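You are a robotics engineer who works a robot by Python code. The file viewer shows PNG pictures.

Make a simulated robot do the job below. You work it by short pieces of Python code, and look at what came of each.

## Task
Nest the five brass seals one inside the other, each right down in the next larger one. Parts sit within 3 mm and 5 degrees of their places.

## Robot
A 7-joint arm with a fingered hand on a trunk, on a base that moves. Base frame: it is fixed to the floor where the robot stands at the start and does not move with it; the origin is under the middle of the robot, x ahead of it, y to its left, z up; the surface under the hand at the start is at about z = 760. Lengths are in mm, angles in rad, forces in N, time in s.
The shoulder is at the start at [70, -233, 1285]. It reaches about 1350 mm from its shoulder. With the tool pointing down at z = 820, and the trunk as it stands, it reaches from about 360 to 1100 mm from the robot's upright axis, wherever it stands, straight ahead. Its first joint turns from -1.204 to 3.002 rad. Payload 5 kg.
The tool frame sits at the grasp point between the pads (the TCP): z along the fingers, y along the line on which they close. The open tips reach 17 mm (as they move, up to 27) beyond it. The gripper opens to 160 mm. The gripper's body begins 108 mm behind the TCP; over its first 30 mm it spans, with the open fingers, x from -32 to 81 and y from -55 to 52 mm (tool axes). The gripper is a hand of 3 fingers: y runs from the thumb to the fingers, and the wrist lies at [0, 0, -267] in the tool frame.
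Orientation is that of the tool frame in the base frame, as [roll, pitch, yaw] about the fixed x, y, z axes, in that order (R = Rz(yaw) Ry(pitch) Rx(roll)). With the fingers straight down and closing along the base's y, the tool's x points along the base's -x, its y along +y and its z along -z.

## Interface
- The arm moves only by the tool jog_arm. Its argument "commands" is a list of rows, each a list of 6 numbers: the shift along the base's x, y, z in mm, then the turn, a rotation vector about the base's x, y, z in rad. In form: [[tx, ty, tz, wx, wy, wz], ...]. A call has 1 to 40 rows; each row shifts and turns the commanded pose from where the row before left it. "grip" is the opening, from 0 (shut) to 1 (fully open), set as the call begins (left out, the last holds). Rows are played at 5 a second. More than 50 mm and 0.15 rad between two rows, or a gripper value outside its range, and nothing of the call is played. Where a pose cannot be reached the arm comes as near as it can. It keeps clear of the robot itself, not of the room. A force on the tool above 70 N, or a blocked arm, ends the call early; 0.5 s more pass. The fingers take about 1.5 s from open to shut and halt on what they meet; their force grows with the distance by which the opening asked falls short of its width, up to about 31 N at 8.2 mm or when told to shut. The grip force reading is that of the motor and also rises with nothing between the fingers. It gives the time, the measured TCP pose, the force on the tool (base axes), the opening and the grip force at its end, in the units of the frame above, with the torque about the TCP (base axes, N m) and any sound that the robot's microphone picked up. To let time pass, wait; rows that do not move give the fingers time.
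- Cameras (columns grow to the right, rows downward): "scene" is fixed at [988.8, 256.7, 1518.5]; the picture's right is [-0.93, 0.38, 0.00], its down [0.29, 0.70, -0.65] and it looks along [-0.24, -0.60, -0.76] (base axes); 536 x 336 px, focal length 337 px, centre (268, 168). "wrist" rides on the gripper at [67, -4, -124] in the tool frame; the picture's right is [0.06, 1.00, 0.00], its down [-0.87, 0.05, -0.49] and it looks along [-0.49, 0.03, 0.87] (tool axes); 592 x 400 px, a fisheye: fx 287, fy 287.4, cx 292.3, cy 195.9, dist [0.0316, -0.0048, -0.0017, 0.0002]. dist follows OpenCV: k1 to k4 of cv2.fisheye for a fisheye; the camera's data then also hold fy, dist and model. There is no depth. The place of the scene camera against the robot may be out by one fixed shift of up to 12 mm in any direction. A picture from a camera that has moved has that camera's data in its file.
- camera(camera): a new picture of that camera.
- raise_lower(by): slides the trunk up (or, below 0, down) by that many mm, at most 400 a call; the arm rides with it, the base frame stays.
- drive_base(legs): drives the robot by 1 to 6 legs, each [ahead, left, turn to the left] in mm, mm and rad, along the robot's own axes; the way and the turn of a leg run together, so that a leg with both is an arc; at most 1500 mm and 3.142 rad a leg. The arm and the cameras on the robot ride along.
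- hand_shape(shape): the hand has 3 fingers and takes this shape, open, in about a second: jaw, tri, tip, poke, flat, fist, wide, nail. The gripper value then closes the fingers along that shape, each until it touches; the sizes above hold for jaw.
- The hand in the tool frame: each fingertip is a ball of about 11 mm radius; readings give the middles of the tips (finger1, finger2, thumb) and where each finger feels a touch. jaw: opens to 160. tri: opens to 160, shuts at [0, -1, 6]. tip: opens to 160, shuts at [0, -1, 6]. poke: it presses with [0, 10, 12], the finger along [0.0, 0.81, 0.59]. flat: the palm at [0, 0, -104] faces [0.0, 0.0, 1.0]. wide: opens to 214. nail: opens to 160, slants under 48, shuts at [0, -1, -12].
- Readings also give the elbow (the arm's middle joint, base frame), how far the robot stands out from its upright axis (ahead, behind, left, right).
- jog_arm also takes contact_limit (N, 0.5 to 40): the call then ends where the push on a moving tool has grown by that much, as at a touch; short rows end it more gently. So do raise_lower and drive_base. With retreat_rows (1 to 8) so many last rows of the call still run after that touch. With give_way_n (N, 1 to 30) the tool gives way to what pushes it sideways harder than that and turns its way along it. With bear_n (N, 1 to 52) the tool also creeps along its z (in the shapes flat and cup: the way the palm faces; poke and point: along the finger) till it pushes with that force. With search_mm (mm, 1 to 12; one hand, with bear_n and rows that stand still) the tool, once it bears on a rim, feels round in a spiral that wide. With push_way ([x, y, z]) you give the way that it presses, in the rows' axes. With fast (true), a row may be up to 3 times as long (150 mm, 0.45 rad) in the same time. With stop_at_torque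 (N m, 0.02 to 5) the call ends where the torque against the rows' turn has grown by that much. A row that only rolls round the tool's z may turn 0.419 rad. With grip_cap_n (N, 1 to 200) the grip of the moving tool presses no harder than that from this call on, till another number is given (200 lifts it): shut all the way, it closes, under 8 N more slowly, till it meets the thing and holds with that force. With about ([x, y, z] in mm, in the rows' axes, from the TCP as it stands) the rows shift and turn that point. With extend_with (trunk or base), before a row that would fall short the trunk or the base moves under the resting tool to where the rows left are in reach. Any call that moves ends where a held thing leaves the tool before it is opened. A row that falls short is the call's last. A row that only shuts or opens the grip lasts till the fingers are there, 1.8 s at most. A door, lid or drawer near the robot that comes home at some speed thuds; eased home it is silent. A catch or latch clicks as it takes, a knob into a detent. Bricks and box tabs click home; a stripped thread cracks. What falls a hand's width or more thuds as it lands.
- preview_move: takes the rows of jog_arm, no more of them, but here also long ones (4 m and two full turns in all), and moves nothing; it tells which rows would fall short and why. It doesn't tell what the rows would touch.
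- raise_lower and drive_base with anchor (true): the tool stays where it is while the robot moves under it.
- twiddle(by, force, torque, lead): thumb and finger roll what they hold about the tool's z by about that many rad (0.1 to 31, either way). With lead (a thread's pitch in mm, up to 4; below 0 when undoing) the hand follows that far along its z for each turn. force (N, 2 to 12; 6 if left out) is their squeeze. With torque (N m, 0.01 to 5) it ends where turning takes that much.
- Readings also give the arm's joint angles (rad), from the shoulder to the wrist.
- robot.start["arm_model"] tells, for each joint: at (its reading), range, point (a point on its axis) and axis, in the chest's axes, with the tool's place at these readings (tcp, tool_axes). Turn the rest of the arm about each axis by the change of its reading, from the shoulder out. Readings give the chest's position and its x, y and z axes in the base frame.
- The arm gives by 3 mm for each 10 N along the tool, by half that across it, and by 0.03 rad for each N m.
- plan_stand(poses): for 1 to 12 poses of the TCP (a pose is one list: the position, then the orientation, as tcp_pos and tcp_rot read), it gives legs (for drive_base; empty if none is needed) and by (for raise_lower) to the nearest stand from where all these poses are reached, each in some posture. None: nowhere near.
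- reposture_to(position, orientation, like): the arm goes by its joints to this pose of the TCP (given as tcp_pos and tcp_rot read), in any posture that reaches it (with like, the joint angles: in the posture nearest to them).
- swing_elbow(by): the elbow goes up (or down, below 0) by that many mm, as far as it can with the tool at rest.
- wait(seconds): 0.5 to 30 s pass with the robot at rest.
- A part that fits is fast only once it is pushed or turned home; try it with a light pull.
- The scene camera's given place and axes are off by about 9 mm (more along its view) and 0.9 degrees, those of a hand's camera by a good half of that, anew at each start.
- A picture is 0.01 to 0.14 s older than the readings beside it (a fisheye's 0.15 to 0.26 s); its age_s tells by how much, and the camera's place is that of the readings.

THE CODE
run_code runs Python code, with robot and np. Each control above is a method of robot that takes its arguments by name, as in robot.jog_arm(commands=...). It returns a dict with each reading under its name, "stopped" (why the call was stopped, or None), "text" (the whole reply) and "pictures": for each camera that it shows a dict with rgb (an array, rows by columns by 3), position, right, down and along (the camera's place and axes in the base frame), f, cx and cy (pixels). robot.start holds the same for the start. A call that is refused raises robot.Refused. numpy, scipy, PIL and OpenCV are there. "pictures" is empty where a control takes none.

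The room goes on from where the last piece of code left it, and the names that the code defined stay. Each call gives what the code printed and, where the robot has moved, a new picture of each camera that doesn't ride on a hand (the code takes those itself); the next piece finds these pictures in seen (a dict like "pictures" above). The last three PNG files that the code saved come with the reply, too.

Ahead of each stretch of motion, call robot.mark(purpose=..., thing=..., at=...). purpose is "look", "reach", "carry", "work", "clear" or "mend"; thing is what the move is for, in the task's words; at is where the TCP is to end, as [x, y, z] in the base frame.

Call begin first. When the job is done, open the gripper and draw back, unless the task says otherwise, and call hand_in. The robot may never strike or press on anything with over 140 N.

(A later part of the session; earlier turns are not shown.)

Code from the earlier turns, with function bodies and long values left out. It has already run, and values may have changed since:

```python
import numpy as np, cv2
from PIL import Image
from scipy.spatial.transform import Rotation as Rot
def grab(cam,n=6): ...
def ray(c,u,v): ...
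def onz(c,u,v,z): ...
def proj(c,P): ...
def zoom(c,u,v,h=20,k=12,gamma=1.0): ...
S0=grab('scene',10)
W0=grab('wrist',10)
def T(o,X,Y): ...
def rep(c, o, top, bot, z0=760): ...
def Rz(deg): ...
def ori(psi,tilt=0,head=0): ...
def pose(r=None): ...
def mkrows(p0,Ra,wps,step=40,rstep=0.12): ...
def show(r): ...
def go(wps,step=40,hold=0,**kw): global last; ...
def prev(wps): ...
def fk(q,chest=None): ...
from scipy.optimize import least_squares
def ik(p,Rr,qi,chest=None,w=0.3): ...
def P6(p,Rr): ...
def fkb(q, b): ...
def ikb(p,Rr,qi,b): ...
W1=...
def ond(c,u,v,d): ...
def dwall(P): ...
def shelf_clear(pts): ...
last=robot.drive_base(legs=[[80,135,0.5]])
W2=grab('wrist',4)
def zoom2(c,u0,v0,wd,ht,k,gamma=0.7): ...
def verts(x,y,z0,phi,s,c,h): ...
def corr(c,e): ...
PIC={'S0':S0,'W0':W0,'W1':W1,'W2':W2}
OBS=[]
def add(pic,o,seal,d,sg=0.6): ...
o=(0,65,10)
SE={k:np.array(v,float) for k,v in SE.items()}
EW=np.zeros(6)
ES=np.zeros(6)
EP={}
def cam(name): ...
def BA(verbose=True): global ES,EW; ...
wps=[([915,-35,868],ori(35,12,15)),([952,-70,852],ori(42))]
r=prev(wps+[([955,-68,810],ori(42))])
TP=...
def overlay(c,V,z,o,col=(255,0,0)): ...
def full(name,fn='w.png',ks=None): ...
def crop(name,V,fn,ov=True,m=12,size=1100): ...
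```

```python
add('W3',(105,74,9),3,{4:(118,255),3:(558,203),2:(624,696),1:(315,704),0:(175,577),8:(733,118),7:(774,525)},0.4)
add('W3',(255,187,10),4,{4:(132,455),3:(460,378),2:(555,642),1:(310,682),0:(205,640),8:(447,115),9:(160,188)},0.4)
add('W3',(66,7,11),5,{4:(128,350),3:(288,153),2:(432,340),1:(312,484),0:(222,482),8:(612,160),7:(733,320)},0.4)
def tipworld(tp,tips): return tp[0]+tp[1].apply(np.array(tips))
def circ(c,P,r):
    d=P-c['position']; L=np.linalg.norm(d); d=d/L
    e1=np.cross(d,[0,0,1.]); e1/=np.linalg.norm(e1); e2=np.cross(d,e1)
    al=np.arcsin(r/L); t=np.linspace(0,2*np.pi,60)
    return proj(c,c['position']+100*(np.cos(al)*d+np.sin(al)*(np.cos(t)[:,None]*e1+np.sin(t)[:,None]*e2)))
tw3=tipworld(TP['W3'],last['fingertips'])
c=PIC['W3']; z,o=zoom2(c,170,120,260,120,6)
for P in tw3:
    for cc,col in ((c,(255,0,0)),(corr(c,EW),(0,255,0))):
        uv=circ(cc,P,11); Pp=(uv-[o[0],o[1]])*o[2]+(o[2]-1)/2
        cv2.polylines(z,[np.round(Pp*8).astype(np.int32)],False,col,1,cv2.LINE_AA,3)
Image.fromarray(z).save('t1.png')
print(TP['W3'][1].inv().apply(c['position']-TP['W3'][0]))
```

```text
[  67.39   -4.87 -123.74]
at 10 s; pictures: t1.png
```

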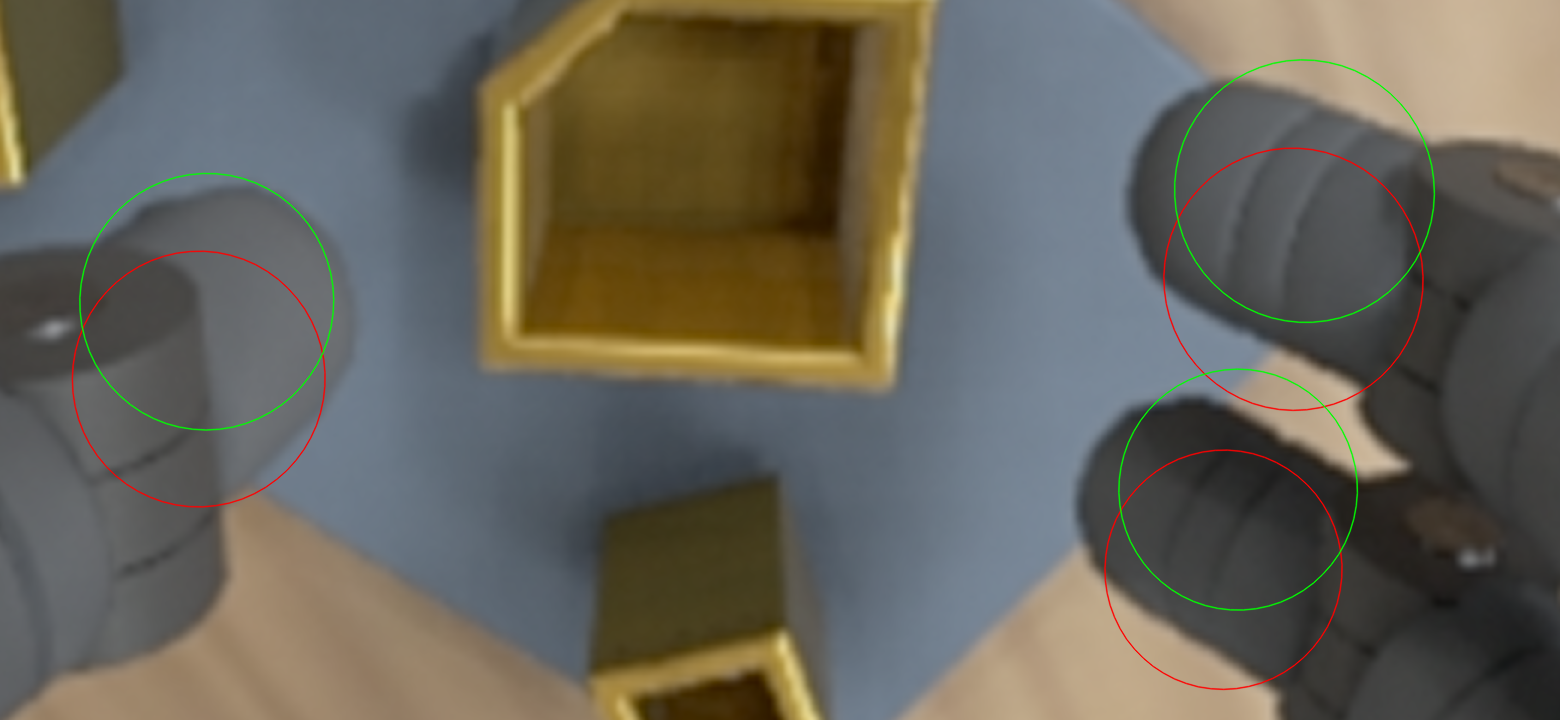

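```python
s=BA()
for n in PIC:
    rr=[(proj(cam(p),verts(*SE[k])[i])[0]-uv) for p,k,i,uv,sg in OBS if p==n]
    print(n,np.sqrt(np.mean(np.square(rr))))
J=s.jac; C=np.linalg.inv(J.T@J); sd=np.sqrt(np.diag(C)); print(sd[:26])
c=PIC['W2']; z,o=zoom2(c,60,120,480,130,3)
tp2=(np.array([851.0, 41.6, 852.6]),Rot.from_euler('xyz',[3.14, 0.767, -2.816]))
for P in tipworld(tp2,[[15.8, 90.5, 6.8], [-14.1, 89.9, 6.7], [-0.2, -92.0, 5.5]]):
    for cc,col in ((c,(255,0,0)),(corr(c,EW),(0,255,0))):
        uv=circ(cc,P,11); Pp=(uv-[o[0],o[1]])*o[2]+(o[2]-1)/2
        cv2.polylines(z,[np.round(Pp*8).astype(np.int32)],False,col,1,cv2.LINE_AA,3)
Image.fromarray(z).save('t1.png')
```

```text
EW [  0.06   4.17  -0.18 -10.41  -1.09   5.7 ] ES [ -1.94  -8.76   2.54   7.33   3.06 -17.82]
1 [ 756.04 -473.56  765.98  -54.87   55.39   16.62   35.03]
2 [957.29 -70.01 770.54 -93.38  46.04  13.74  37.92]
3 [1008.32 -149.14  770.61   -0.85   36.     10.43   37.7 ]
4 [1007.88  -16.93  770.41   16.     25.64    6.63   37.43]
5 [ 986.79 -217.37  770.43   34.05   16.3     4.61   37.28]
W0 [ 0.07  0.07  0.   -0.16  0.24  0.07]
W1 [-0.23  0.06  0.16 -0.32 -1.36 -0.37]
W2 [-0.24 -0.47 -0.17  1.77 -0.15 -0.46]
W3 [ 0.43  0.46  0.   -1.66  1.12  1.18]
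rms 0.8010244932661987
S0 0.4143270680371674
W0 0.3729538843148697
W1 0.45979704520221126
W2 0.5693690813725736
W3 0.3367481516367694
[2.28 1.92 1.33 3.11 2.68 2.29 5.76 6.06 3.76 6.33 6.03 5.88 1.72 3.07
 2.18 0.64 0.66 0.87 1.42 1.62 2.44 1.88 0.27 0.25 0.23 0.4 ]
at 10 s; pictures: t1.png
```

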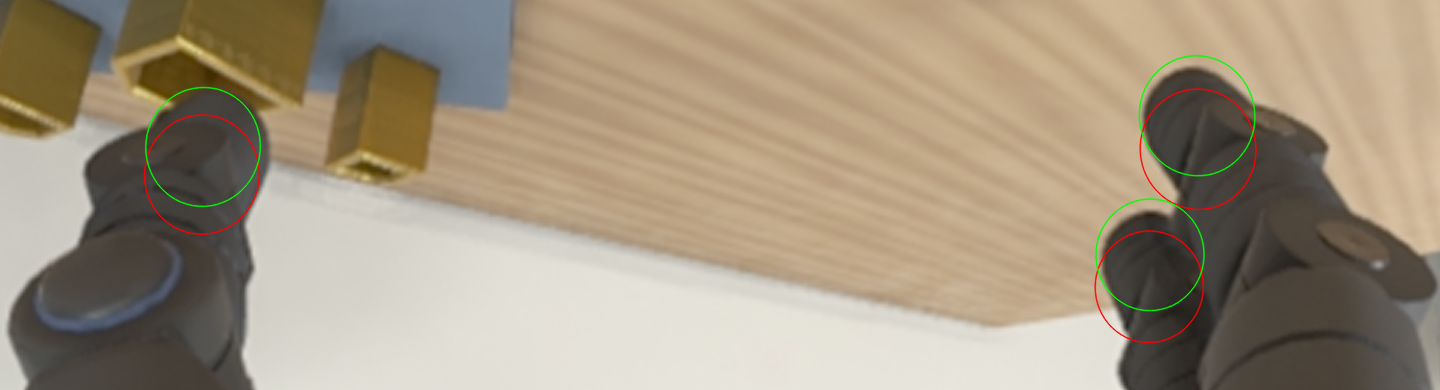

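```python
x,y,z0,phi,sd_,ch,h=SE[2]
Rg=ori(phi+135); pg=np.array([x,y,z0+h-6.5+5.4])+Rg.apply([0,1.0,0]); print(pg)
robot.mark(purpose='reach',thing='second-largest brass seal',at=pg.tolist())
go([(pg+[0,0,18],Rg,26),(pg,Rg,10)],grip=0.40)
PIC['W4']=grab('wrist',4); TP['W4']=pose()
full('W4'); crop('W4',verts(*SE[2]),'t1.png')
```

```text
[956.63 -69.26 807.36]
t: 11.7
tcp_pos: [956.9, -70.5, 805.8]
tcp_rot: [-3.139, -0.006, -2.418]
wrist_force: [0.0, 0.0, -0.3]
ft_torque: [0.0, -0.01, 0.0]
gripper_width: 63.3
grasp_force: 0.1
shape: jaw
fingertips: [[14.8, 41.6, 6.5], [-14.6, 41.8, 6.5], [-0.5, -43.7, 4.6]]
joint angles: [-0.522, 2.269, 0.208, 1.724, -1.058, 0.511, 0.326]
elbow: [605.9, -292.5, 1326.7]
joints allow a turn about the tool's z of: [2.793, -3.491]
trunk travel left (down, up): [-417.0, 523.0]
robot x, y, heading: [41.1, 151.3, 0.5]
stands out: [757.0, 280.0, 280.0, 761.0]
chest position: [50.9, 146.2, 1025.3]
chest axes: [[0.8783, 0.4781, -0.0036], [-0.4781, 0.8783, 0.0057], [0.0059, -0.0033, 1.0]]
t1.png (233, 101, 8)
at 12 s; pictures: scene, w.png, t1.png
```

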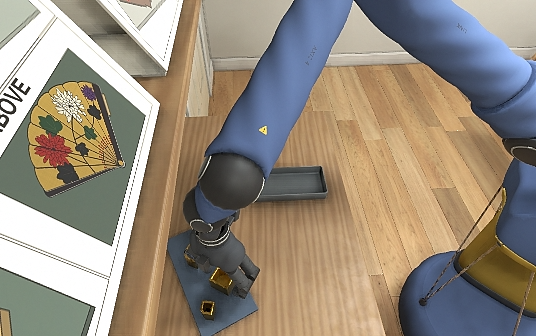

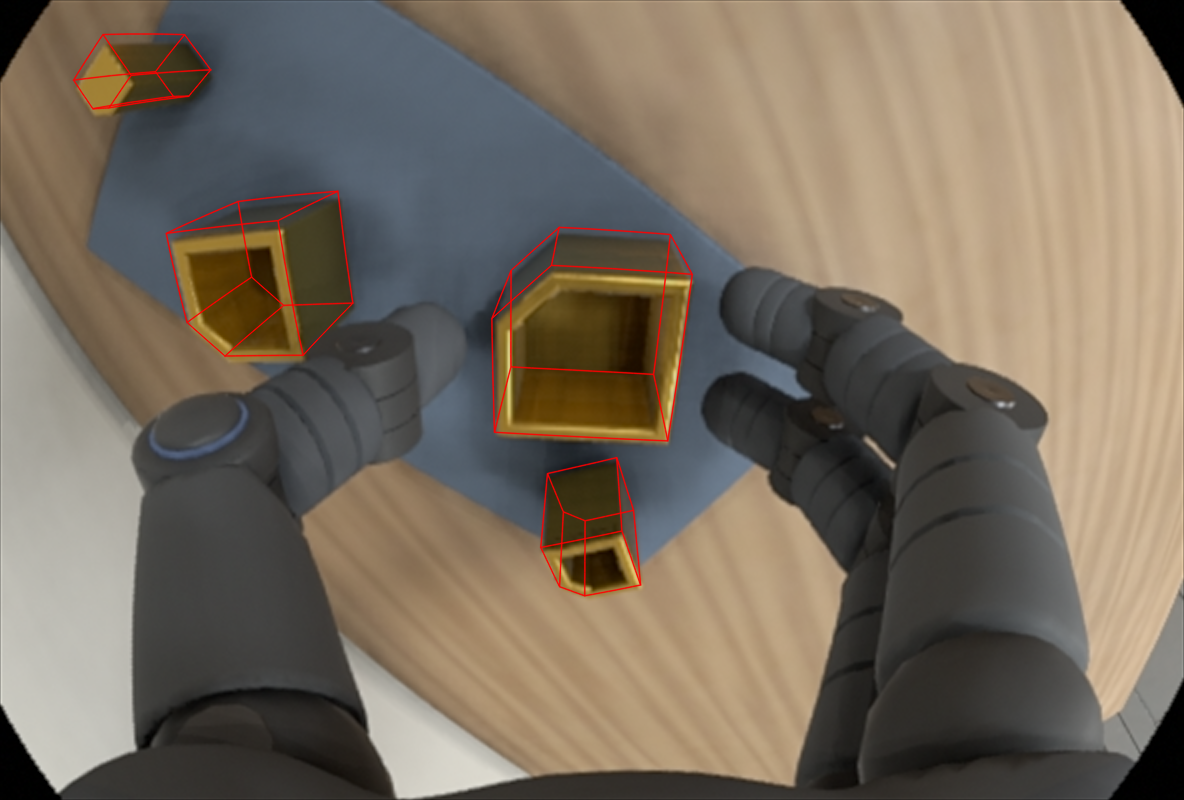

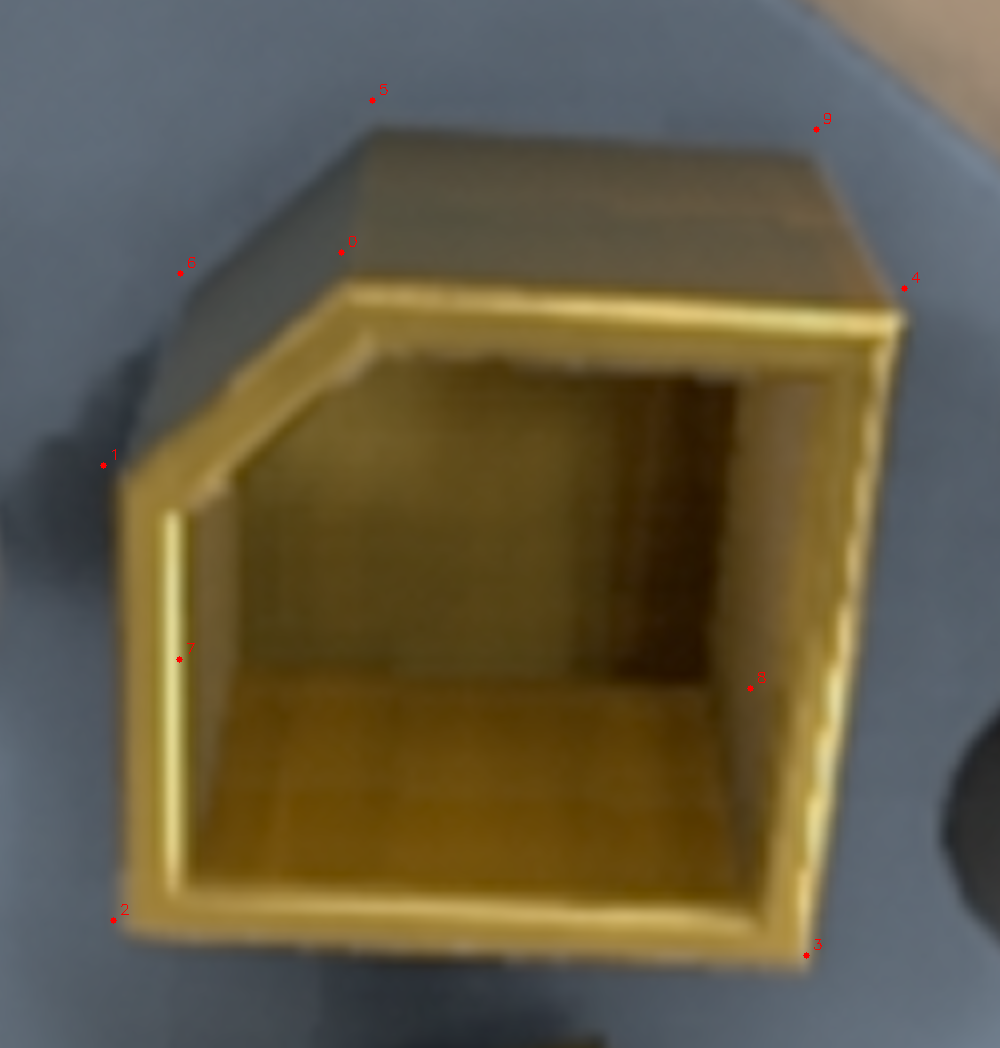

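```python
add('W4',(233,101,8),2,{0:(340,281),1:(116,484),2:(119,938),3:(810,973),4:(908,310),5:(370,126),9:(812,153)},0.4)
s=BA()
def intool(name,P):
    # points in the tool frame, by way of the fitted camera
    c=cam(name); M=np.stack([c['right'],c['down'],c['along']],1)
    Pc=(np.atleast_2d(P)-c['position'])@M
    c0=corr(CT,EW); M0=np.stack([c0['right'],c0['down'],c0['along']],1)
    return Pc@M0.T+c0['position']
# nominal camera in the tool frame
acc=[]
for n,tp in [('W3',TP['W3']),('W4',TP['W4']),('W2',tp2),('W0',pose(robot.start))]:
    c=PIC[n]; acc.append([tp[1].inv().apply(c['position']-tp[0])]+[tp[1].inv().apply(c[k]) for k in ('right','down','along')])
acc=np.array(acc); print(acc[:,0]); m=acc.mean(0)
CT={k:v for k,v in W0.items() if k!='rgb'}; CT.update(position=m[0],right=m[1],down=m[2],along=m[3])
print(intool('W4',verts(*SE[2])))
```

```text
EW [ 1.02  4.07  0.21 -9.02  0.07  6.09] ES [ -1.64  -7.78   2.11   7.04   3.7  -18.14]
1 [ 755.56 -472.11  765.44  -54.88   55.4    16.62   34.93]
2 [956.93 -68.51 770.08 -93.32  45.91  13.44  37.91]
3 [1008.01 -147.67  770.13   -0.83   35.98   10.43   37.68]
4 [1007.53  -15.5   769.93   16.     25.63    6.63   37.42]
5 [ 986.51 -215.86  769.96   34.07   16.29    4.61   37.28]
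W0 [ 0.06  0.11 -0.   -0.28  0.22  0.07]
W1 [-0.24  0.06  0.2  -0.43 -1.51 -0.44]
W2 [-0.1  -0.41 -0.21  1.52 -0.19 -0.49]
W3 [ 0.46  1.04  0.44 -2.88  1.15  0.8 ]
W4 [-0.1  -0.39 -0.41  0.88  0.21  0.41]
rms 0.8122845135933857
[[  67.39   -4.87 -123.74]
 [  65.2    -4.1  -125.6 ]
 [  67.06   -3.84 -123.12]
 [  67.13   -3.56 -124.94]]
[[ 22.18  -8.12  -0.76]
 [  8.73 -21.56  -0.84]
 [-23.74 -21.54  -1.14]
 [-23.71  24.38  -1.26]
 [ 22.2   24.35  -0.85]
 [ 21.83  -8.02  37.15]
 [  8.39 -21.45  37.06]
 [-24.08 -21.43  36.77]
 [-24.05  24.48  36.64]
 [ 21.85  24.45  37.06]]
at 12 s; pictures: none, as the robot has not moved
```

```python
r=robot.camera(camera='wrist'); print([k for k in r])
last=robot.jog_arm(commands=[[0]*6],grip=0.2,grip_cap_n=20); print(last['text'])
PIC['G1']=grab('wrist',4)
def view(c,fn='w.png',k=2): Image.fromarray(zoom2(c,0,0,c['rgb'].shape[1],c['rgb'].shape[0],k,0.8)[0]).save(fn)
view(PIC['G1'])
```

```text
['stopped', 'text', 'taken', 'pictures']
t: 13.4
tcp_pos: [956.9, -70.8, 805.6]
tcp_rot: [-3.139, -0.006, -2.418]
wrist_force: [-0.4, 0.9, -0.3]
mean force: [0.16, -0.57, 0.05]
ft_torque: [-0.03, 0.03, -0.04]
gripper_width: 43.0
grasp_force: 20.0
shape: jaw
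fingertips: [[14.8, 32.5, 6.2], [-15.4, 30.9, 7.0], [-0.3, -30.8, 3.6]]
touch: [[15.1, 23.7, 6.3], [-14.7, 23.9, 6.2], [-0.4, -22.3, 4.5]]
joint angles: [-0.522, 2.269, 0.206, 1.726, -1.058, 0.511, 0.326]
elbow: [605.9, -292.5, 1326.7]
joints allow a turn about the tool's z of: [2.793, -3.491]
trunk travel left (down, up): [-417.0, 523.0]
robot x, y, heading: [41.1, 151.3, 0.5]
stands out: [756.0, 280.0, 280.0, 761.0]
chest position: [51.0, 146.2, 1025.2]
chest axes: [[0.8783, 0.4782, -0.0036], [-0.4781, 0.8783, 0.0057], [0.0059, -0.0033, 1.0]]
at 13 s; pictures: scene, w.png
```

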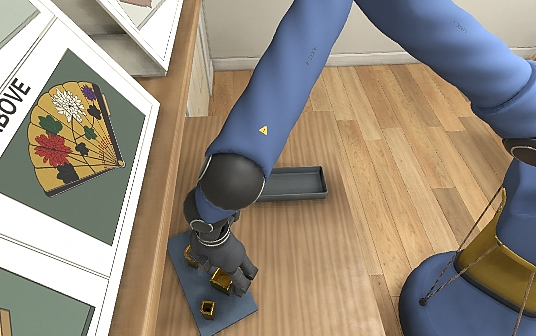

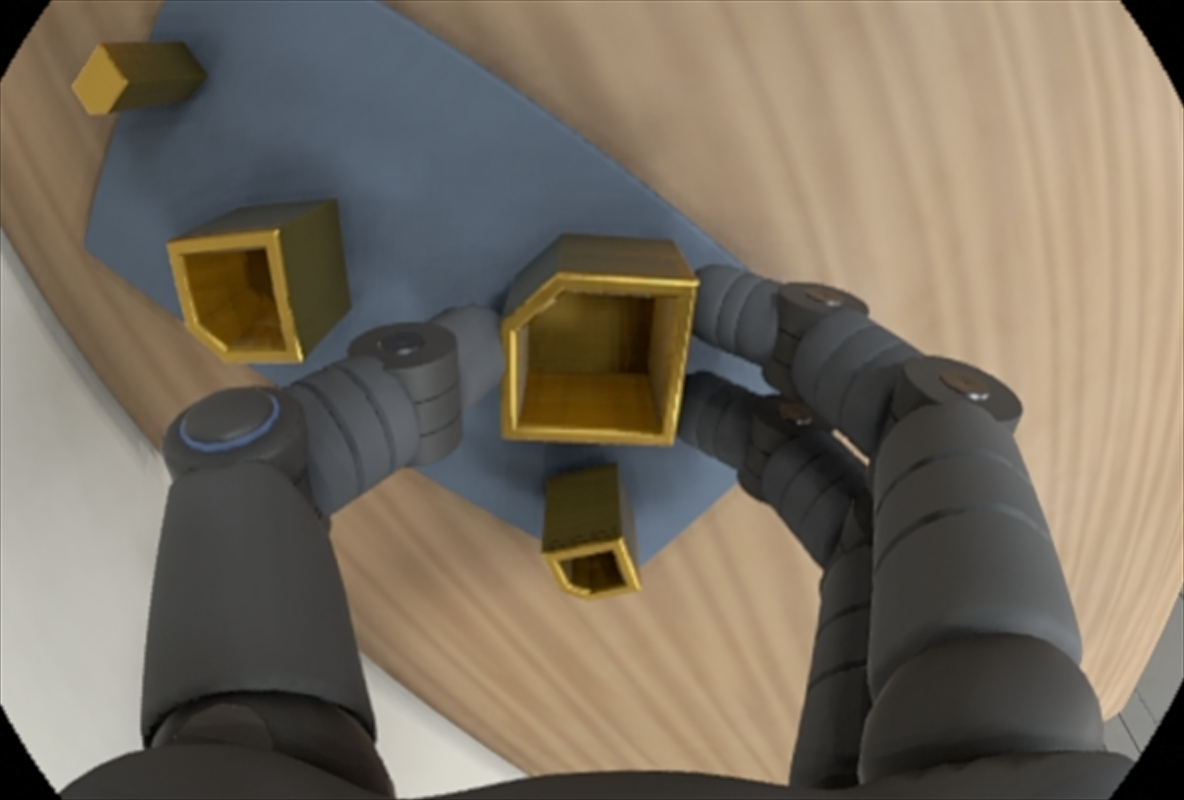

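```python
p,Rg=pose()
Rp=ori(SE[1][3]+135)
pa=np.array([SE[1][0],SE[1][1],856])+Rp.apply([-48,0,0]); print(pa)
wps=[(p+[0,0,16],Rg,16),(p+[-10,-6,46],Rg,32),([915,-135,866],ori(49)),([800,-355,866],ori(76)),(pa,Rp,30)]
r=prev(wps)
if 'every row' in r['text']:
    robot.mark(purpose='carry',thing='second-largest brass seal',at=[float(SE[1][0]),float(SE[1][1]),815.])
    go(wps,step=45,hold=1)
    PIC['W5']=grab('wrist',4); TP['W5']=pose()
    full('W5',ks=[1]); crop('W5',verts(*SE[1]),'t1.png')
```

```text
[ 763.8  -424.82  856.  ]
every row is in reach
fingertips at the last pose, as now bent (base frame): [[729.0, -434.0, 852.0], [735.0, -405.0, 852.0], [794.0, -430.0, 854.0]]
t: 16.8
tcp_pos: [761.5, -424.9, 857.9]
tcp_rot: [3.141, 0.009, -1.741]
wrist_force: [0.7, 0.6, -3.1]
ft_torque: [0.02, 0.01, -0.01]
gripper_width: 42.5
grasp_force: 20.1
shape: jaw
fingertips: [[14.8, 32.5, 6.2], [-15.4, 30.9, 7.0], [-0.3, -30.8, 3.6]]
touch: [[14.8, 23.9, 5.6], [-14.8, 24.5, 5.8], [-0.2, -21.6, 3.6]]
joint angles: [0.393, 2.267, -0.756, 1.871, -1.115, 0.531, -0.869]
elbow: [341.1, -465.2, 1350.6]
joints allow a turn about the tool's z of: [3.84, -2.269]
trunk travel left (down, up): [-417.0, 523.0]
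robot x, y, heading: [41.1, 151.3, 0.5]
stands out: [430.0, 280.0, 280.0, 929.0]
chest position: [48.8, 144.3, 1026.0]
chest axes: [[0.8783, 0.4781, -0.0014], [-0.4781, 0.8783, 0.0066], [0.0043, -0.0051, 1.0]]
t1.png (235, 10, 9)
at 17 s; pictures: scene, w.png, t1.png
```

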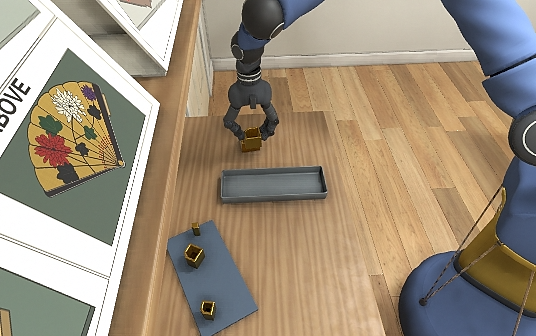

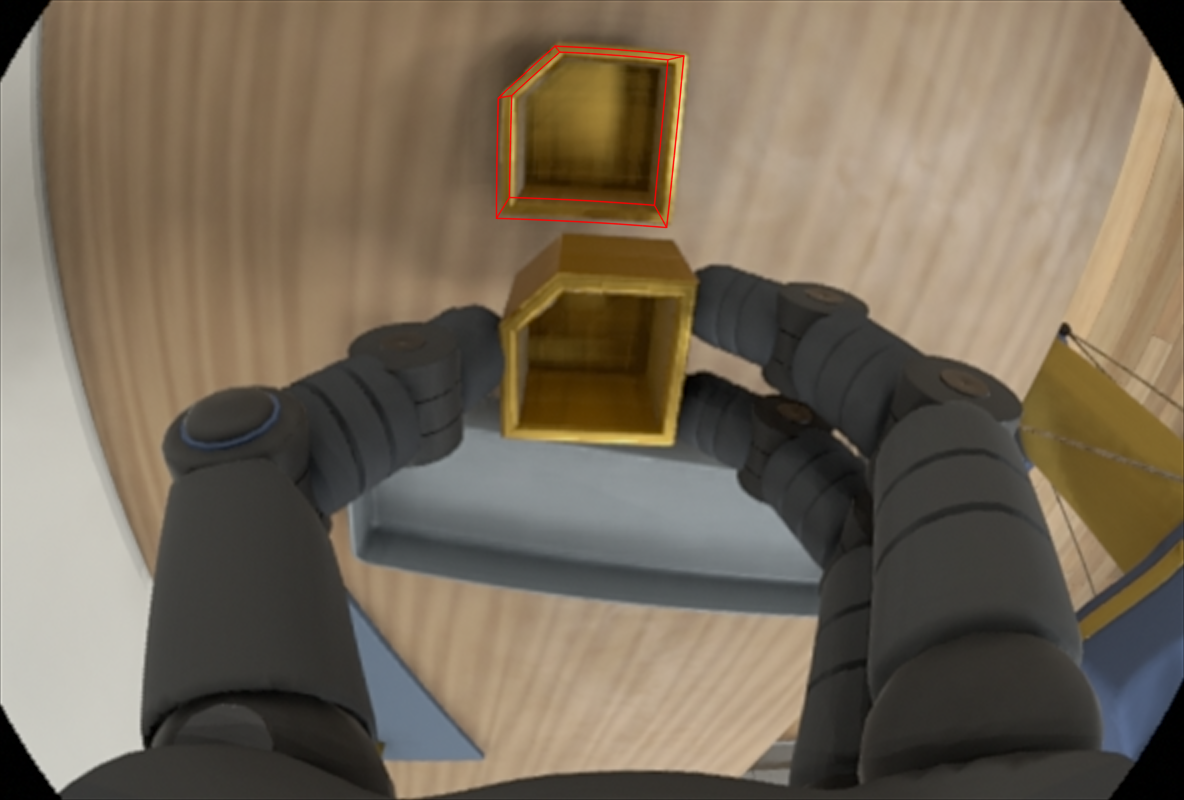

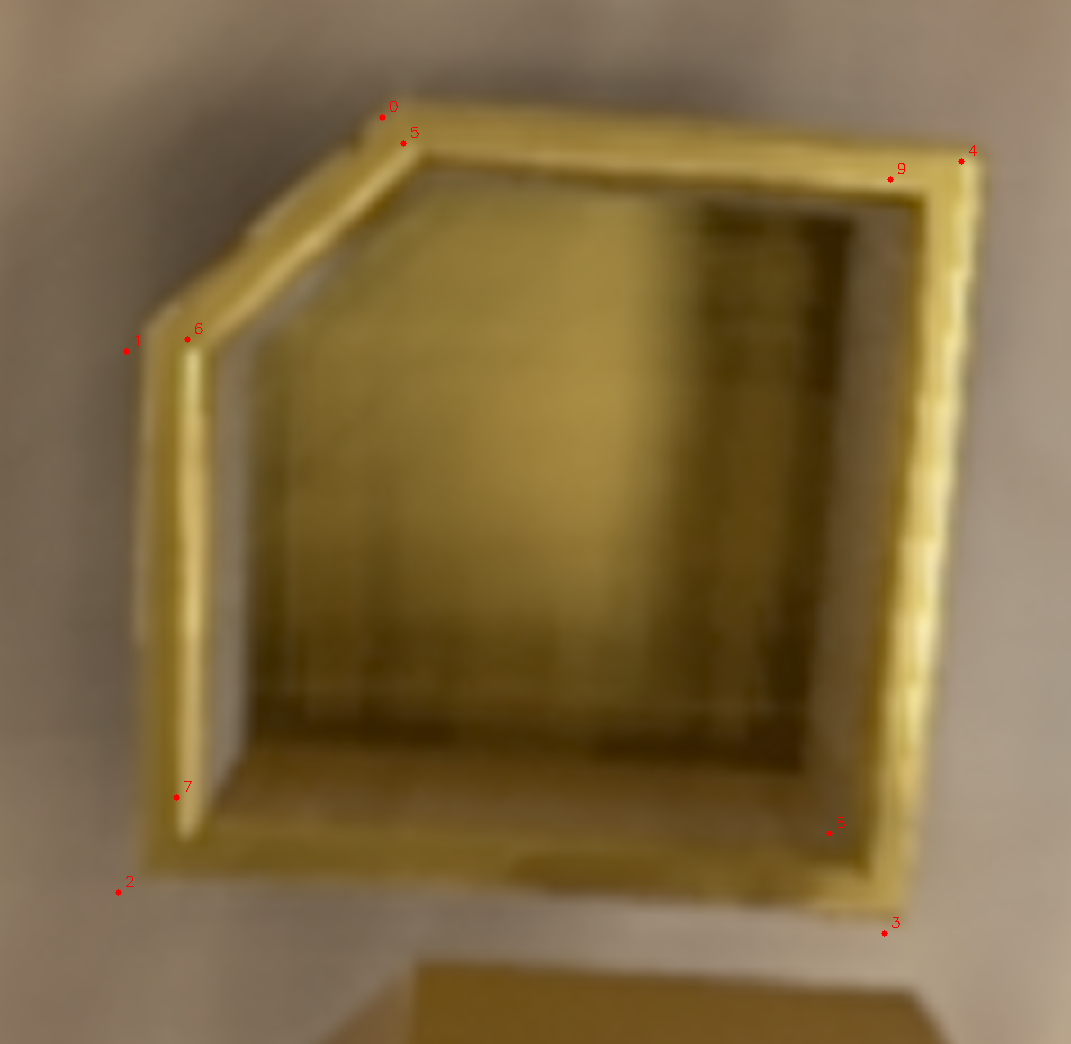

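```python
from scipy.ndimage import map_coordinates, gaussian_filter1d
add('W5',(235,10,9),1,{0:(392,97),1:(143,322),2:(137,872),3:(905,918),4:(987,143)},0.4)
s=BA()
def local(s,c,h,w=4.3):
    o=np.array([[s/2,s/2-c],[s/2-c,s/2],[-s/2,s/2],[-s/2,-s/2],[s/2,-s/2]])
    si=s-2*w; ci=c-w*(2-np.sqrt(2))
    i=np.array([[si/2,si/2-ci],[si/2-ci,si/2],[-si/2,si/2],[-si/2,-si/2],[si/2,-si/2]])
    return np.vstack([np.c_[o,np.zeros(5)],np.c_[o,np.full(5,-h)],np.c_[i,np.zeros(5)]])  # origin at top centre; 10-14 inner rim
def place(L,p):  # p: x,y,ztop,phi(deg),tiltx,tilty(deg, base axes)
    return (Rot.from_rotvec(np.radians([p[4],p[5],0]))*Rz(p[3]-45)).apply(L)+p[:3]
OUT=[(i,(i+1)%5) for i in range(5)]; INN=[(10+i,10+(i+1)%5) for i in range(5)]
def edgepts(c,V,edges,rng=2.5,n=None,feat='auto',trim=0.14):
    img=c['rgb'].astype(float); res=[]
    for e in edges:
        i,j=e[:2]; t0,t1=(e[2],e[3]) if len(e)>2 else (trim,1-trim)
        L=np.linalg.norm(np.diff(proj(c,V[[i,j]]),axis=0))
        for t in np.linspace(t0,t1,max(3,int(L*(t1-t0)/3))):
            P=V[i]+(V[j]-V[i])*t; uv=proj(c,np.array([P,P+(V[j]-V[i])*.01])); tg=uv[1]-uv[0]; tg/=np.linalg.norm(tg); nr=np.array([-tg[1],tg[0]])
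            ss=np.arange(-rng-1,rng+1.01,.125)
            pr=np.zeros((len(ss),3))
            for dd in (-1,0,1):
                Q=uv[0]+ss[:,None]*nr+dd*tg
                pr+=np.stack([map_coordinates(img[...,k],[Q[:,1],Q[:,0]],order=1,mode='nearest') for k in range(3)],1)/3
            lg=np.log(pr+25)
            F=np.c_[lg.mean(1),2.0*(lg[:,0]-lg[:,2])*0.7]
            g=np.linalg.norm(gaussian_filter1d(F,4,axis=0,order=1),axis=1)
            m=np.abs(ss)<=rng; k=np.argmax(g*m*np.exp(-(ss/rng)**2*.5))
            while 0<k<len(g)-1 and max(g[k-1],g[k+1])>g[k]: k+=1 if g[k+1]>g[k-1] else -1
            if abs(ss[k])<rng: res.append((i,j,t,uv[0]+ss[k]*nr,nr,g[k]))
    return res
def fitseal(c,p0,dims,edges,picks=None,sp=(20,20,20,20,.01,.01),sd=(.01,.01,.01,.01),iters=3,rng=2.5):
    x=np.r_[p0,dims].astype(float); xi=x.copy(); E=[]
    def f(x):
        V=place(local(*x[6:]),x[:6]); r=[(x-xi)/np.r_[sp,sd]]
        if E:
            P=np.array([V[i]+(V[j]-V[i])*t for i,j,t,*_ in E]); uv=proj(c,P)
            r.append(np.sum((uv-np.array([e[3] for e in E]))*np.array([e[4] for e in E]),1)/0.7)
        elif picks:
            r.append(np.concatenate([(proj(c,V[i])[0]-uv)/0.4 for i,uv in picks.items()]))
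        return np.concatenate(r)
    if picks: x=least_squares(f,x).x
    for it in range(iters if edges else 0):
        E=edgepts(c,place(local(*x[6:]),x[:6]),edges,rng if it==0 else min(rng,1.8))
        s=least_squares(f,x,loss='soft_l1',f_scale=0.7); x=s.x
    return x,E
def showfit(c,xs,fn,size=1100,m=8):
    Vs=[place(local(*x[6:]),x[:6]) for x,E in xs]
    uv=proj(c,np.vstack(Vs)); lo=np.floor(uv.min(0)-m).astype(int); hi=np.ceil(uv.max(0)+m).astype(int)
    k=int(min(14,size//max(hi-lo))); z,o=zoom2(c,int(lo[0]),int(lo[1]),int(hi[0]-lo[0]),int(hi[1]-lo[1]),k)
    tz=lambda uv:(uv-[o[0],o[1]])*o[2]+(o[2]-1)/2
    for V,(x,E) in zip(Vs,xs):
        for i,j in OUT+INN+[(5,9),(5,6),(6,7),(7,8),(8,9)]+[(i,i+5) for i in range(5)]:
            if (i>=5 and i<10 or 5<=j<10) and not any(e[0]==i and e[1]==j for e in E): continue
            cv2.polylines(z,[np.round(tz(proj(c,np.linspace(V[i],V[j],8)))*8).astype(np.int32)],False,(255,0,0),1,cv2.LINE_AA,3)
        for e in E: cv2.circle(z,tuple(int(v) for v in tz(e[3])),2,(0,0,255),-1)
    Image.fromarray(z).save(fn); print(fn,o)
def se2p(v): return np.array([v[0],v[1],v[2]+v[6],v[3],0,0])
c=cam('W5')
f1=fitseal(c,se2p(SE[1]),[SE[1][4],SE[1][5],SE[1][6],4.3],OUT+INN,sp=(20,20,.01,20,.01,.01),sd=(2,2,.01,1)); print(f1[0]); showfit(c,[f1],'t1.png')
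# held seal: start from its pose relative to the camera at the grasp
def camM(c): return np.stack([c['right'],c['down'],c['along']],1)
def carry(p,ca,cb):
    Rr=Rot.from_matrix(camM(cb)@camM(ca).T)
    pos=Rr.apply(p[:3]-ca['position'])+cb['position']
    Q=Rr*Rot.from_rotvec(np.radians([p[4],p[5],0]))*Rz(p[3]-45)
    zz=Q.apply([0,0,1]); tv=np.cross([0,0,1],zz); 
    yaw=np.degrees((Rot.from_rotvec(tv).inv()*Q).as_rotvec()[2])
    return np.r_[pos,yaw+45,np.degrees(tv[:2])]
c4=cam('W4')
f24=fitseal(c4,se2p(SE[2]),[SE[2][4],SE[2][5],SE[2][6],4.3],OUT+INN+[(5,9),(4,9)],sp=(20,20,.01,20,.01,.01),sd=(2,2,2,1)); print(f24[0]); showfit(c4,[f24],'t2.png')
ph=carry(f24[0][:6],c4,c); print(ph)
fh=fitseal(c,ph,f24[0][6:],OUT+INN+[(5,9),(5,6),(4,9)],sp=(20,20,3,20,2,2),rng=4); print(fh[0]); showfit(c,[fh],'t3.png')
```

```text
EW [-0.18  3.37  0.47 -9.55 -0.76  6.41] ES [ -2.78  -7.54   2.21   7.92   4.23 -17.26]
1 [ 755.36 -473.73  764.94  -54.96   55.51   16.02   34.94]
2 [957.56 -69.77 769.47 -93.35  45.94  13.45  37.9 ]
3 [1008.62 -149.02  769.52   -0.88   36.01   10.43   37.69]
4 [1008.23  -16.77  769.32   15.97   25.65    6.63   37.43]
5 [ 987.05 -217.24  769.34   34.01   16.3     4.61   37.29]
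W0 [ 0.02  0.11 -0.03 -0.27  0.09  0.12]
W1 [-0.22  0.07  0.18 -0.42 -1.38 -0.41]
W2 [-0.07 -0.37 -0.19  1.52 -0.12 -0.6 ]
W3 [ 0.46  1.    0.38 -2.7   1.16  0.91]
W4 [-0.11 -0.45 -0.42  0.95  0.22  0.43]
W5 [-0.04  0.01  0.08 -0.13 -0.09 -0.08]
rms 0.8076030223056536
[ 754.96 -473.55  799.88  -55.42    0.     -0.     54.81   15.02   34.94
    3.32]
t1.png (242, 12, 9)
[957.6  -69.74 807.36 -93.3    0.    -0.    45.71  13.04  36.78   4.53]
t2.png (238, 108, 9)
[ 762.55 -424.17  858.5   -54.78    1.17    0.11]
[ 760.88 -424.45  860.31  -54.58    1.31   -0.88   45.71   13.04   36.79
    4.53]
t3.png (241, 108, 8)
at 17 s; pictures: t1.png, t2.png, t3.png
```

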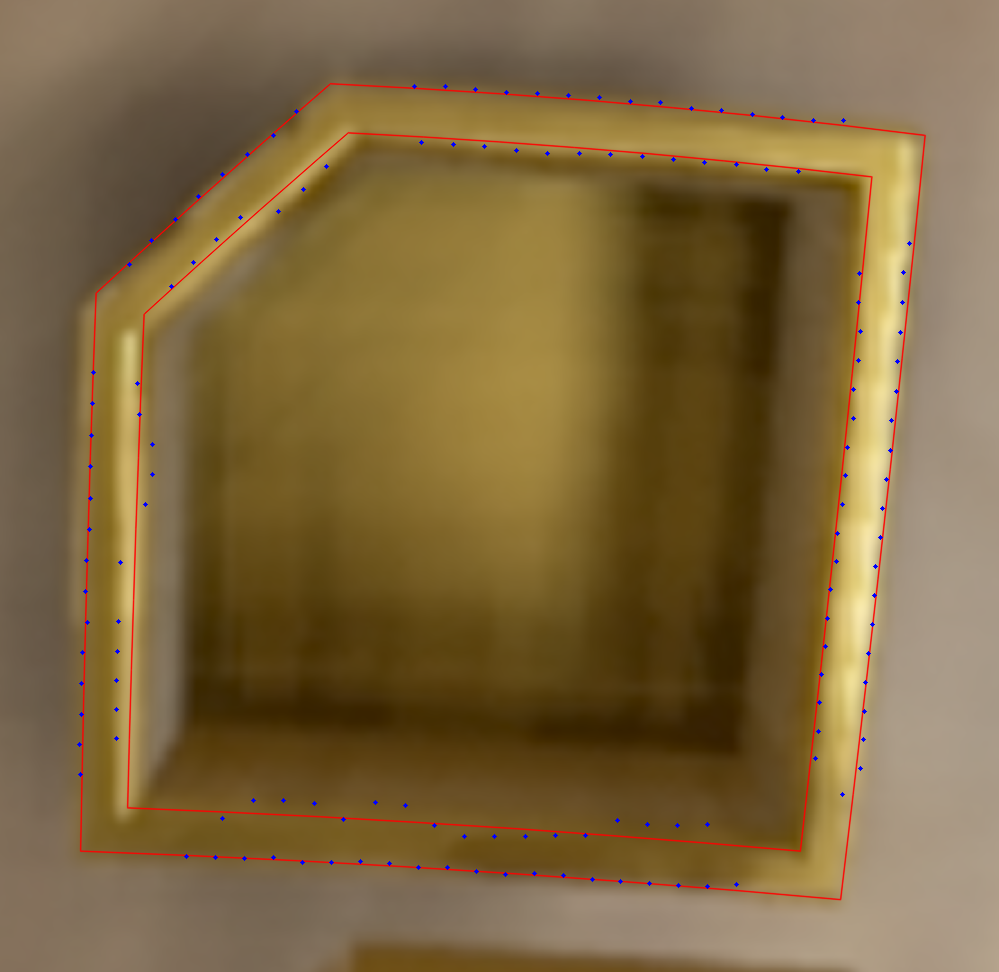

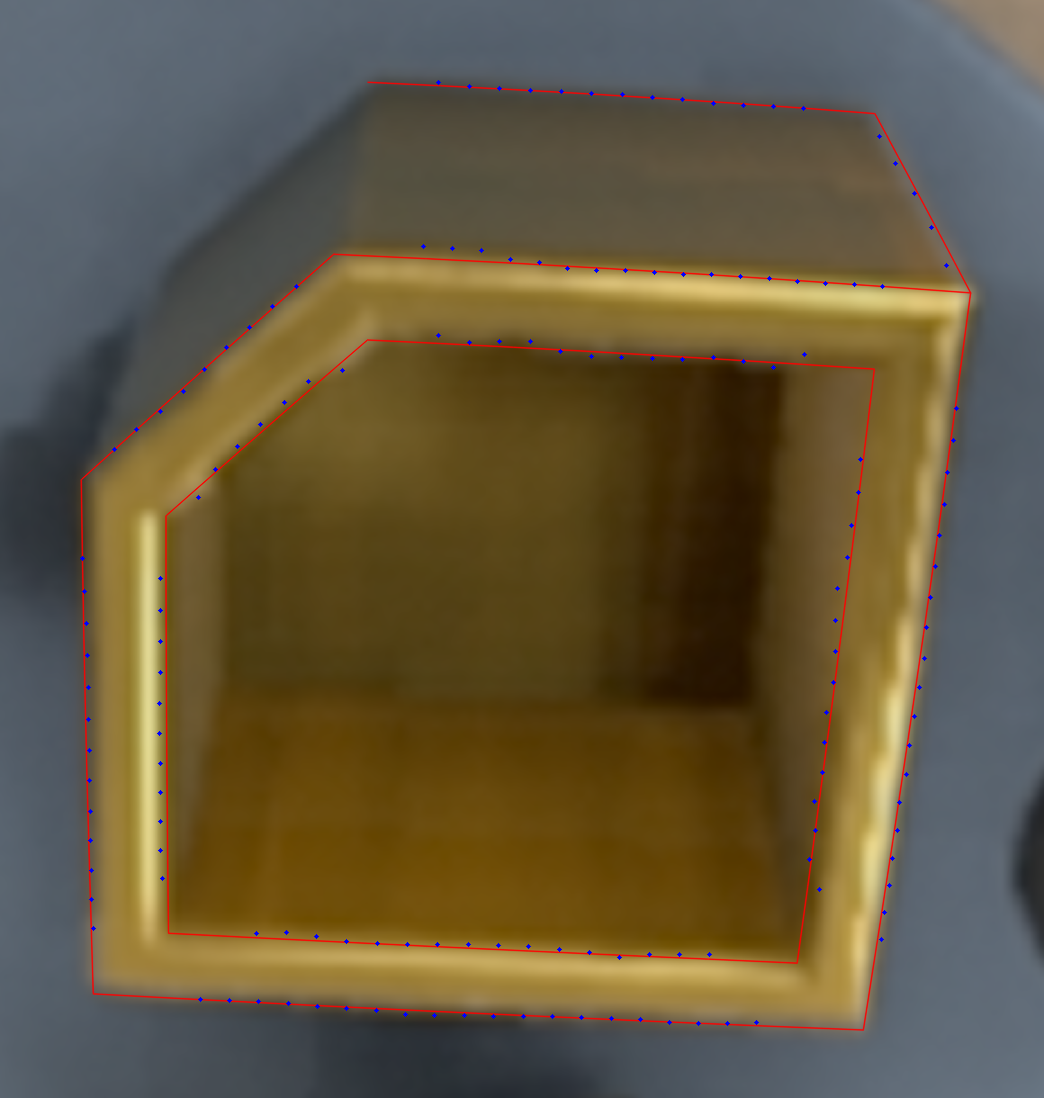

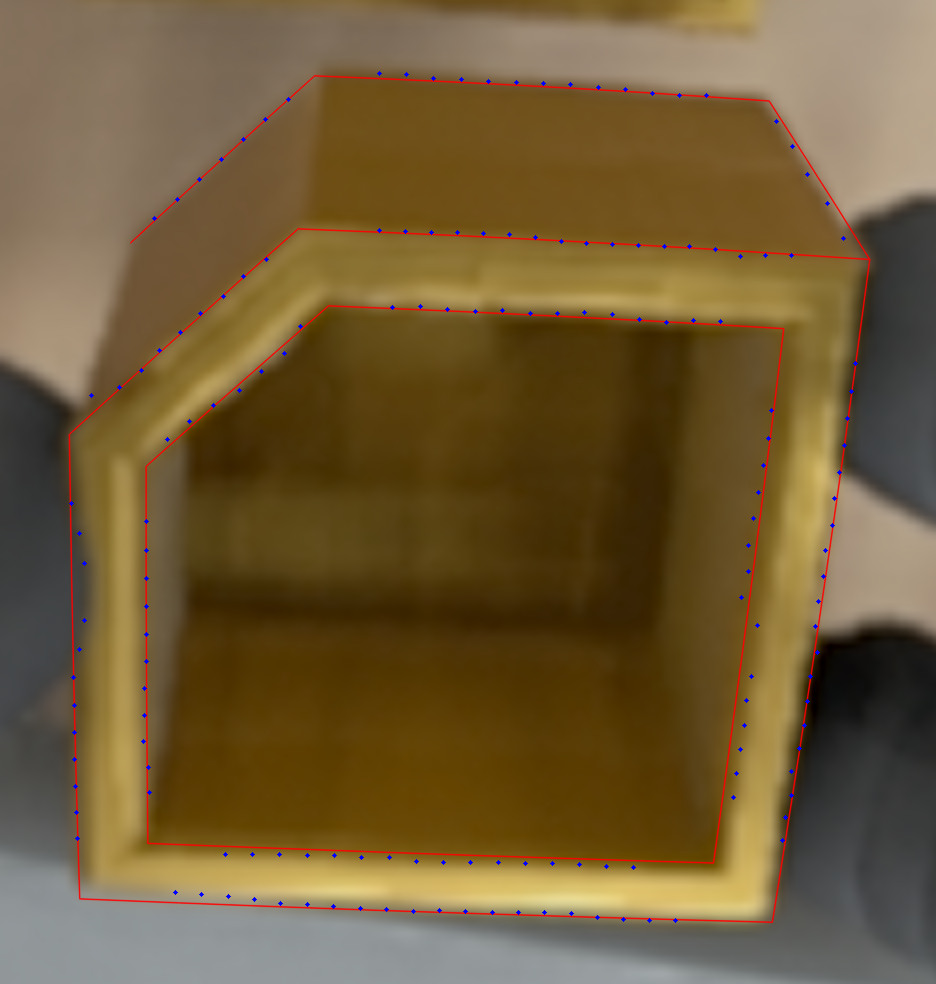

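```python
DIM={1:[55.4,15.8,35,4.2],2:[45.7,13.1,37.3,4.3],3:[35.8,10.3,37.5,4.3],4:[25.7,7,37.4,4.3],5:[16,4.6,37.3,4.3]}
def Rof(p): return Rot.from_rotvec(np.radians([p[4],p[5],0]))*Rz(p[3]-45)
def bottom(p,h): return p[:3]+Rof(p).apply([0,0,-h])
def aim(ph,h,tgt,gap,tiltgain=1.0):
    # tool pose that puts the held seal's bottom 'gap' above the target's rim, aligned
    pt=np.r_[0,0,0,tgt[3],ph[4]*(1-tiltgain),ph[5]*(1-tiltgain)]
    D=Rof(pt)*Rof(ph).inv(); p,Ra=pose()
    return np.array([tgt[0],tgt[1],tgt[2]+gap])+D.apply(p-bottom(ph,h)), D*Ra
fh=fitseal(c,ph,DIM[2],OUT+INN+[(5,9),(5,6),(4,9)],sp=(20,20,.15,20,.4,.4),sd=(.3,.3,.3,.3),rng=4); print(fh[0])
T1=se2p(SE[1]); T1[:2]=(T1[:2]+f1[0][:2])/2; T1[3]=-55.2; print(T1)
pt,Rt=aim(fh[0],37.3,T1,5); print(pt,Rt.as_euler('xyz'))
p,_=pose()
go([(pt+(p-pt)*[0.25,0.25,0.45],Rt,40),(pt,Rt,15)],hold=1)
PIC['W6']=grab('wrist',4); TP['W6']=pose()
c6=cam('W6'); ph6=carry(fh[0][:6],c,c6); print(ph6,bottom(ph6,37.3))
showfit(c6,[(np.r_[ph6,DIM[2]],[]),(np.r_[T1,DIM[1]],[])],'t1.png')
```

```text
[ 760.83 -423.44  858.53  -54.6     1.2    -0.68   46.2    13.02   37.69
    4.23]
[ 755.16 -473.64  799.88  -55.2     0.      0.  ]
[ 755.81 -475.12  841.56] [ 3.13 -0.01 -1.75]
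t: 17.9
tcp_pos: [757.3, -475.3, 843.0]
tcp_rot: [3.134, -0.016, -1.75]
wrist_force: [0.4, -0.5, -3.5]
ft_torque: [0.01, 0.0, -0.02]
gripper_width: 42.5
grasp_force: 20.2
shape: jaw
fingertips: [[14.8, 32.5, 6.2], [-15.4, 30.9, 7.0], [-0.3, -30.8, 3.6]]
touch: [[15.6, 24.3, 6.3], [-15.4, 24.6, 5.9], [-0.1, -22.8, 4.0]]
joint angles: [0.391, 2.265, -0.833, 1.813, -1.098, 0.52, -0.941]
elbow: [341.2, -466.3, 1348.1]
joints allow a turn about the tool's z of: [4.014, -2.269]
trunk travel left (down, up): [-417.0, 523.0]
robot x, y, heading: [41.1, 151.3, 0.5]
stands out: [401.0, 280.0, 280.0, 967.0]
chest position: [48.6, 144.1, 1026.0]
chest axes: [[0.8783, 0.4782, -0.0011], [-0.4781, 0.8783, 0.0067], [0.0042, -0.0053, 1.0]]
[ 754.5  -473.82  842.31  -55.09   -0.27   -0.02] [ 754.51 -473.99  805.01]
t1.png (241, 90, 7)
at 18 s; pictures: scene, t1.png
```

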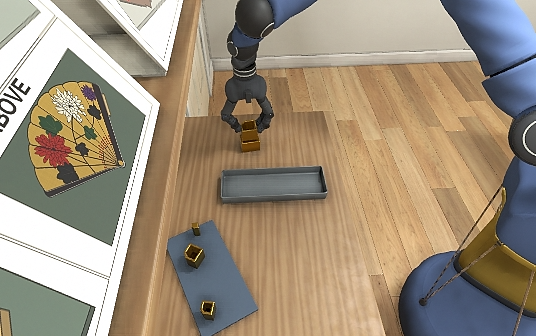

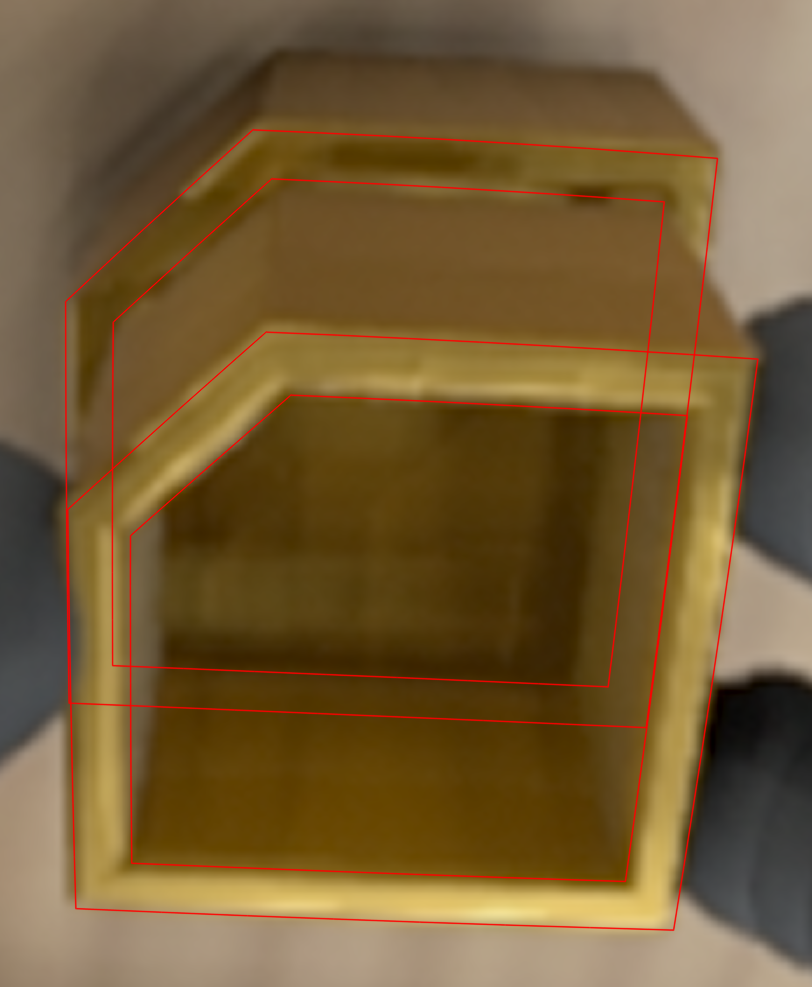

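```python
f16=fitseal(c6,T1,DIM[1],[(4,0),(0,1),(5,9),(4,9),(3,4,0.87,0.97),(1,2,0.03,0.2)],sp=(1,1,.3,.5,.01,.01)); print(f16[0])
d=f16[0][:2]-bottom(ph6,37.3)[:2]; print(d)
d=np.clip(d,-1,1)
rows=[[float(d[0]),float(d[1]),-3,0,0,0]]+[[0,0,-4.,0,0,0]]*6
last=robot.jog_arm(commands=rows,contact_limit=4); print(last['text'])
PIC['G2']=grab('wrist',4); view(PIC['G2'])
```

```text
[ 754.5  -473.96  799.79  -55.15   -0.      0.     55.4    15.8    35.
    4.2 ]
[-0.01  0.04]
t: 19.1
tcp_pos: [757.2, -474.2, 835.7]
tcp_rot: [3.134, -0.016, -1.75]
wrist_force: [-0.6, -0.8, -2.9]
ft_torque: [0.01, 0.0, 0.01]
gripper_width: 42.8
grasp_force: 20.1
shape: jaw
fingertips: [[14.8, 32.5, 6.2], [-14.5, 32.1, 5.8], [-0.3, -30.8, 3.6]]
touch: [[14.3, 24.3, 5.7], [-14.3, 24.1, 6.0], [0.0, -21.9, 3.8]]
joint angles: [0.391, 2.258, -0.838, 1.813, -1.093, 0.513, -0.939]
elbow: [342.6, -468.8, 1346.0]
joints allow a turn about the tool's z of: [4.014, -2.269]
trunk travel left (down, up): [-417.0, 523.0]
robot x, y, heading: [41.1, 151.3, 0.5]
stands out: [402.0, 280.0, 280.0, 968.0]
chest position: [48.6, 144.0, 1025.9]
chest axes: [[0.8783, 0.4782, -0.0011], [-0.4781, 0.8783, 0.0067], [0.0041, -0.0054, 1.0]]
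stopped in row 4: the force on the tool changed by as much as was asked; the commanded pose now lies on the row's line, as far along as the tool got
at 19 s; pictures: scene, w.png
```

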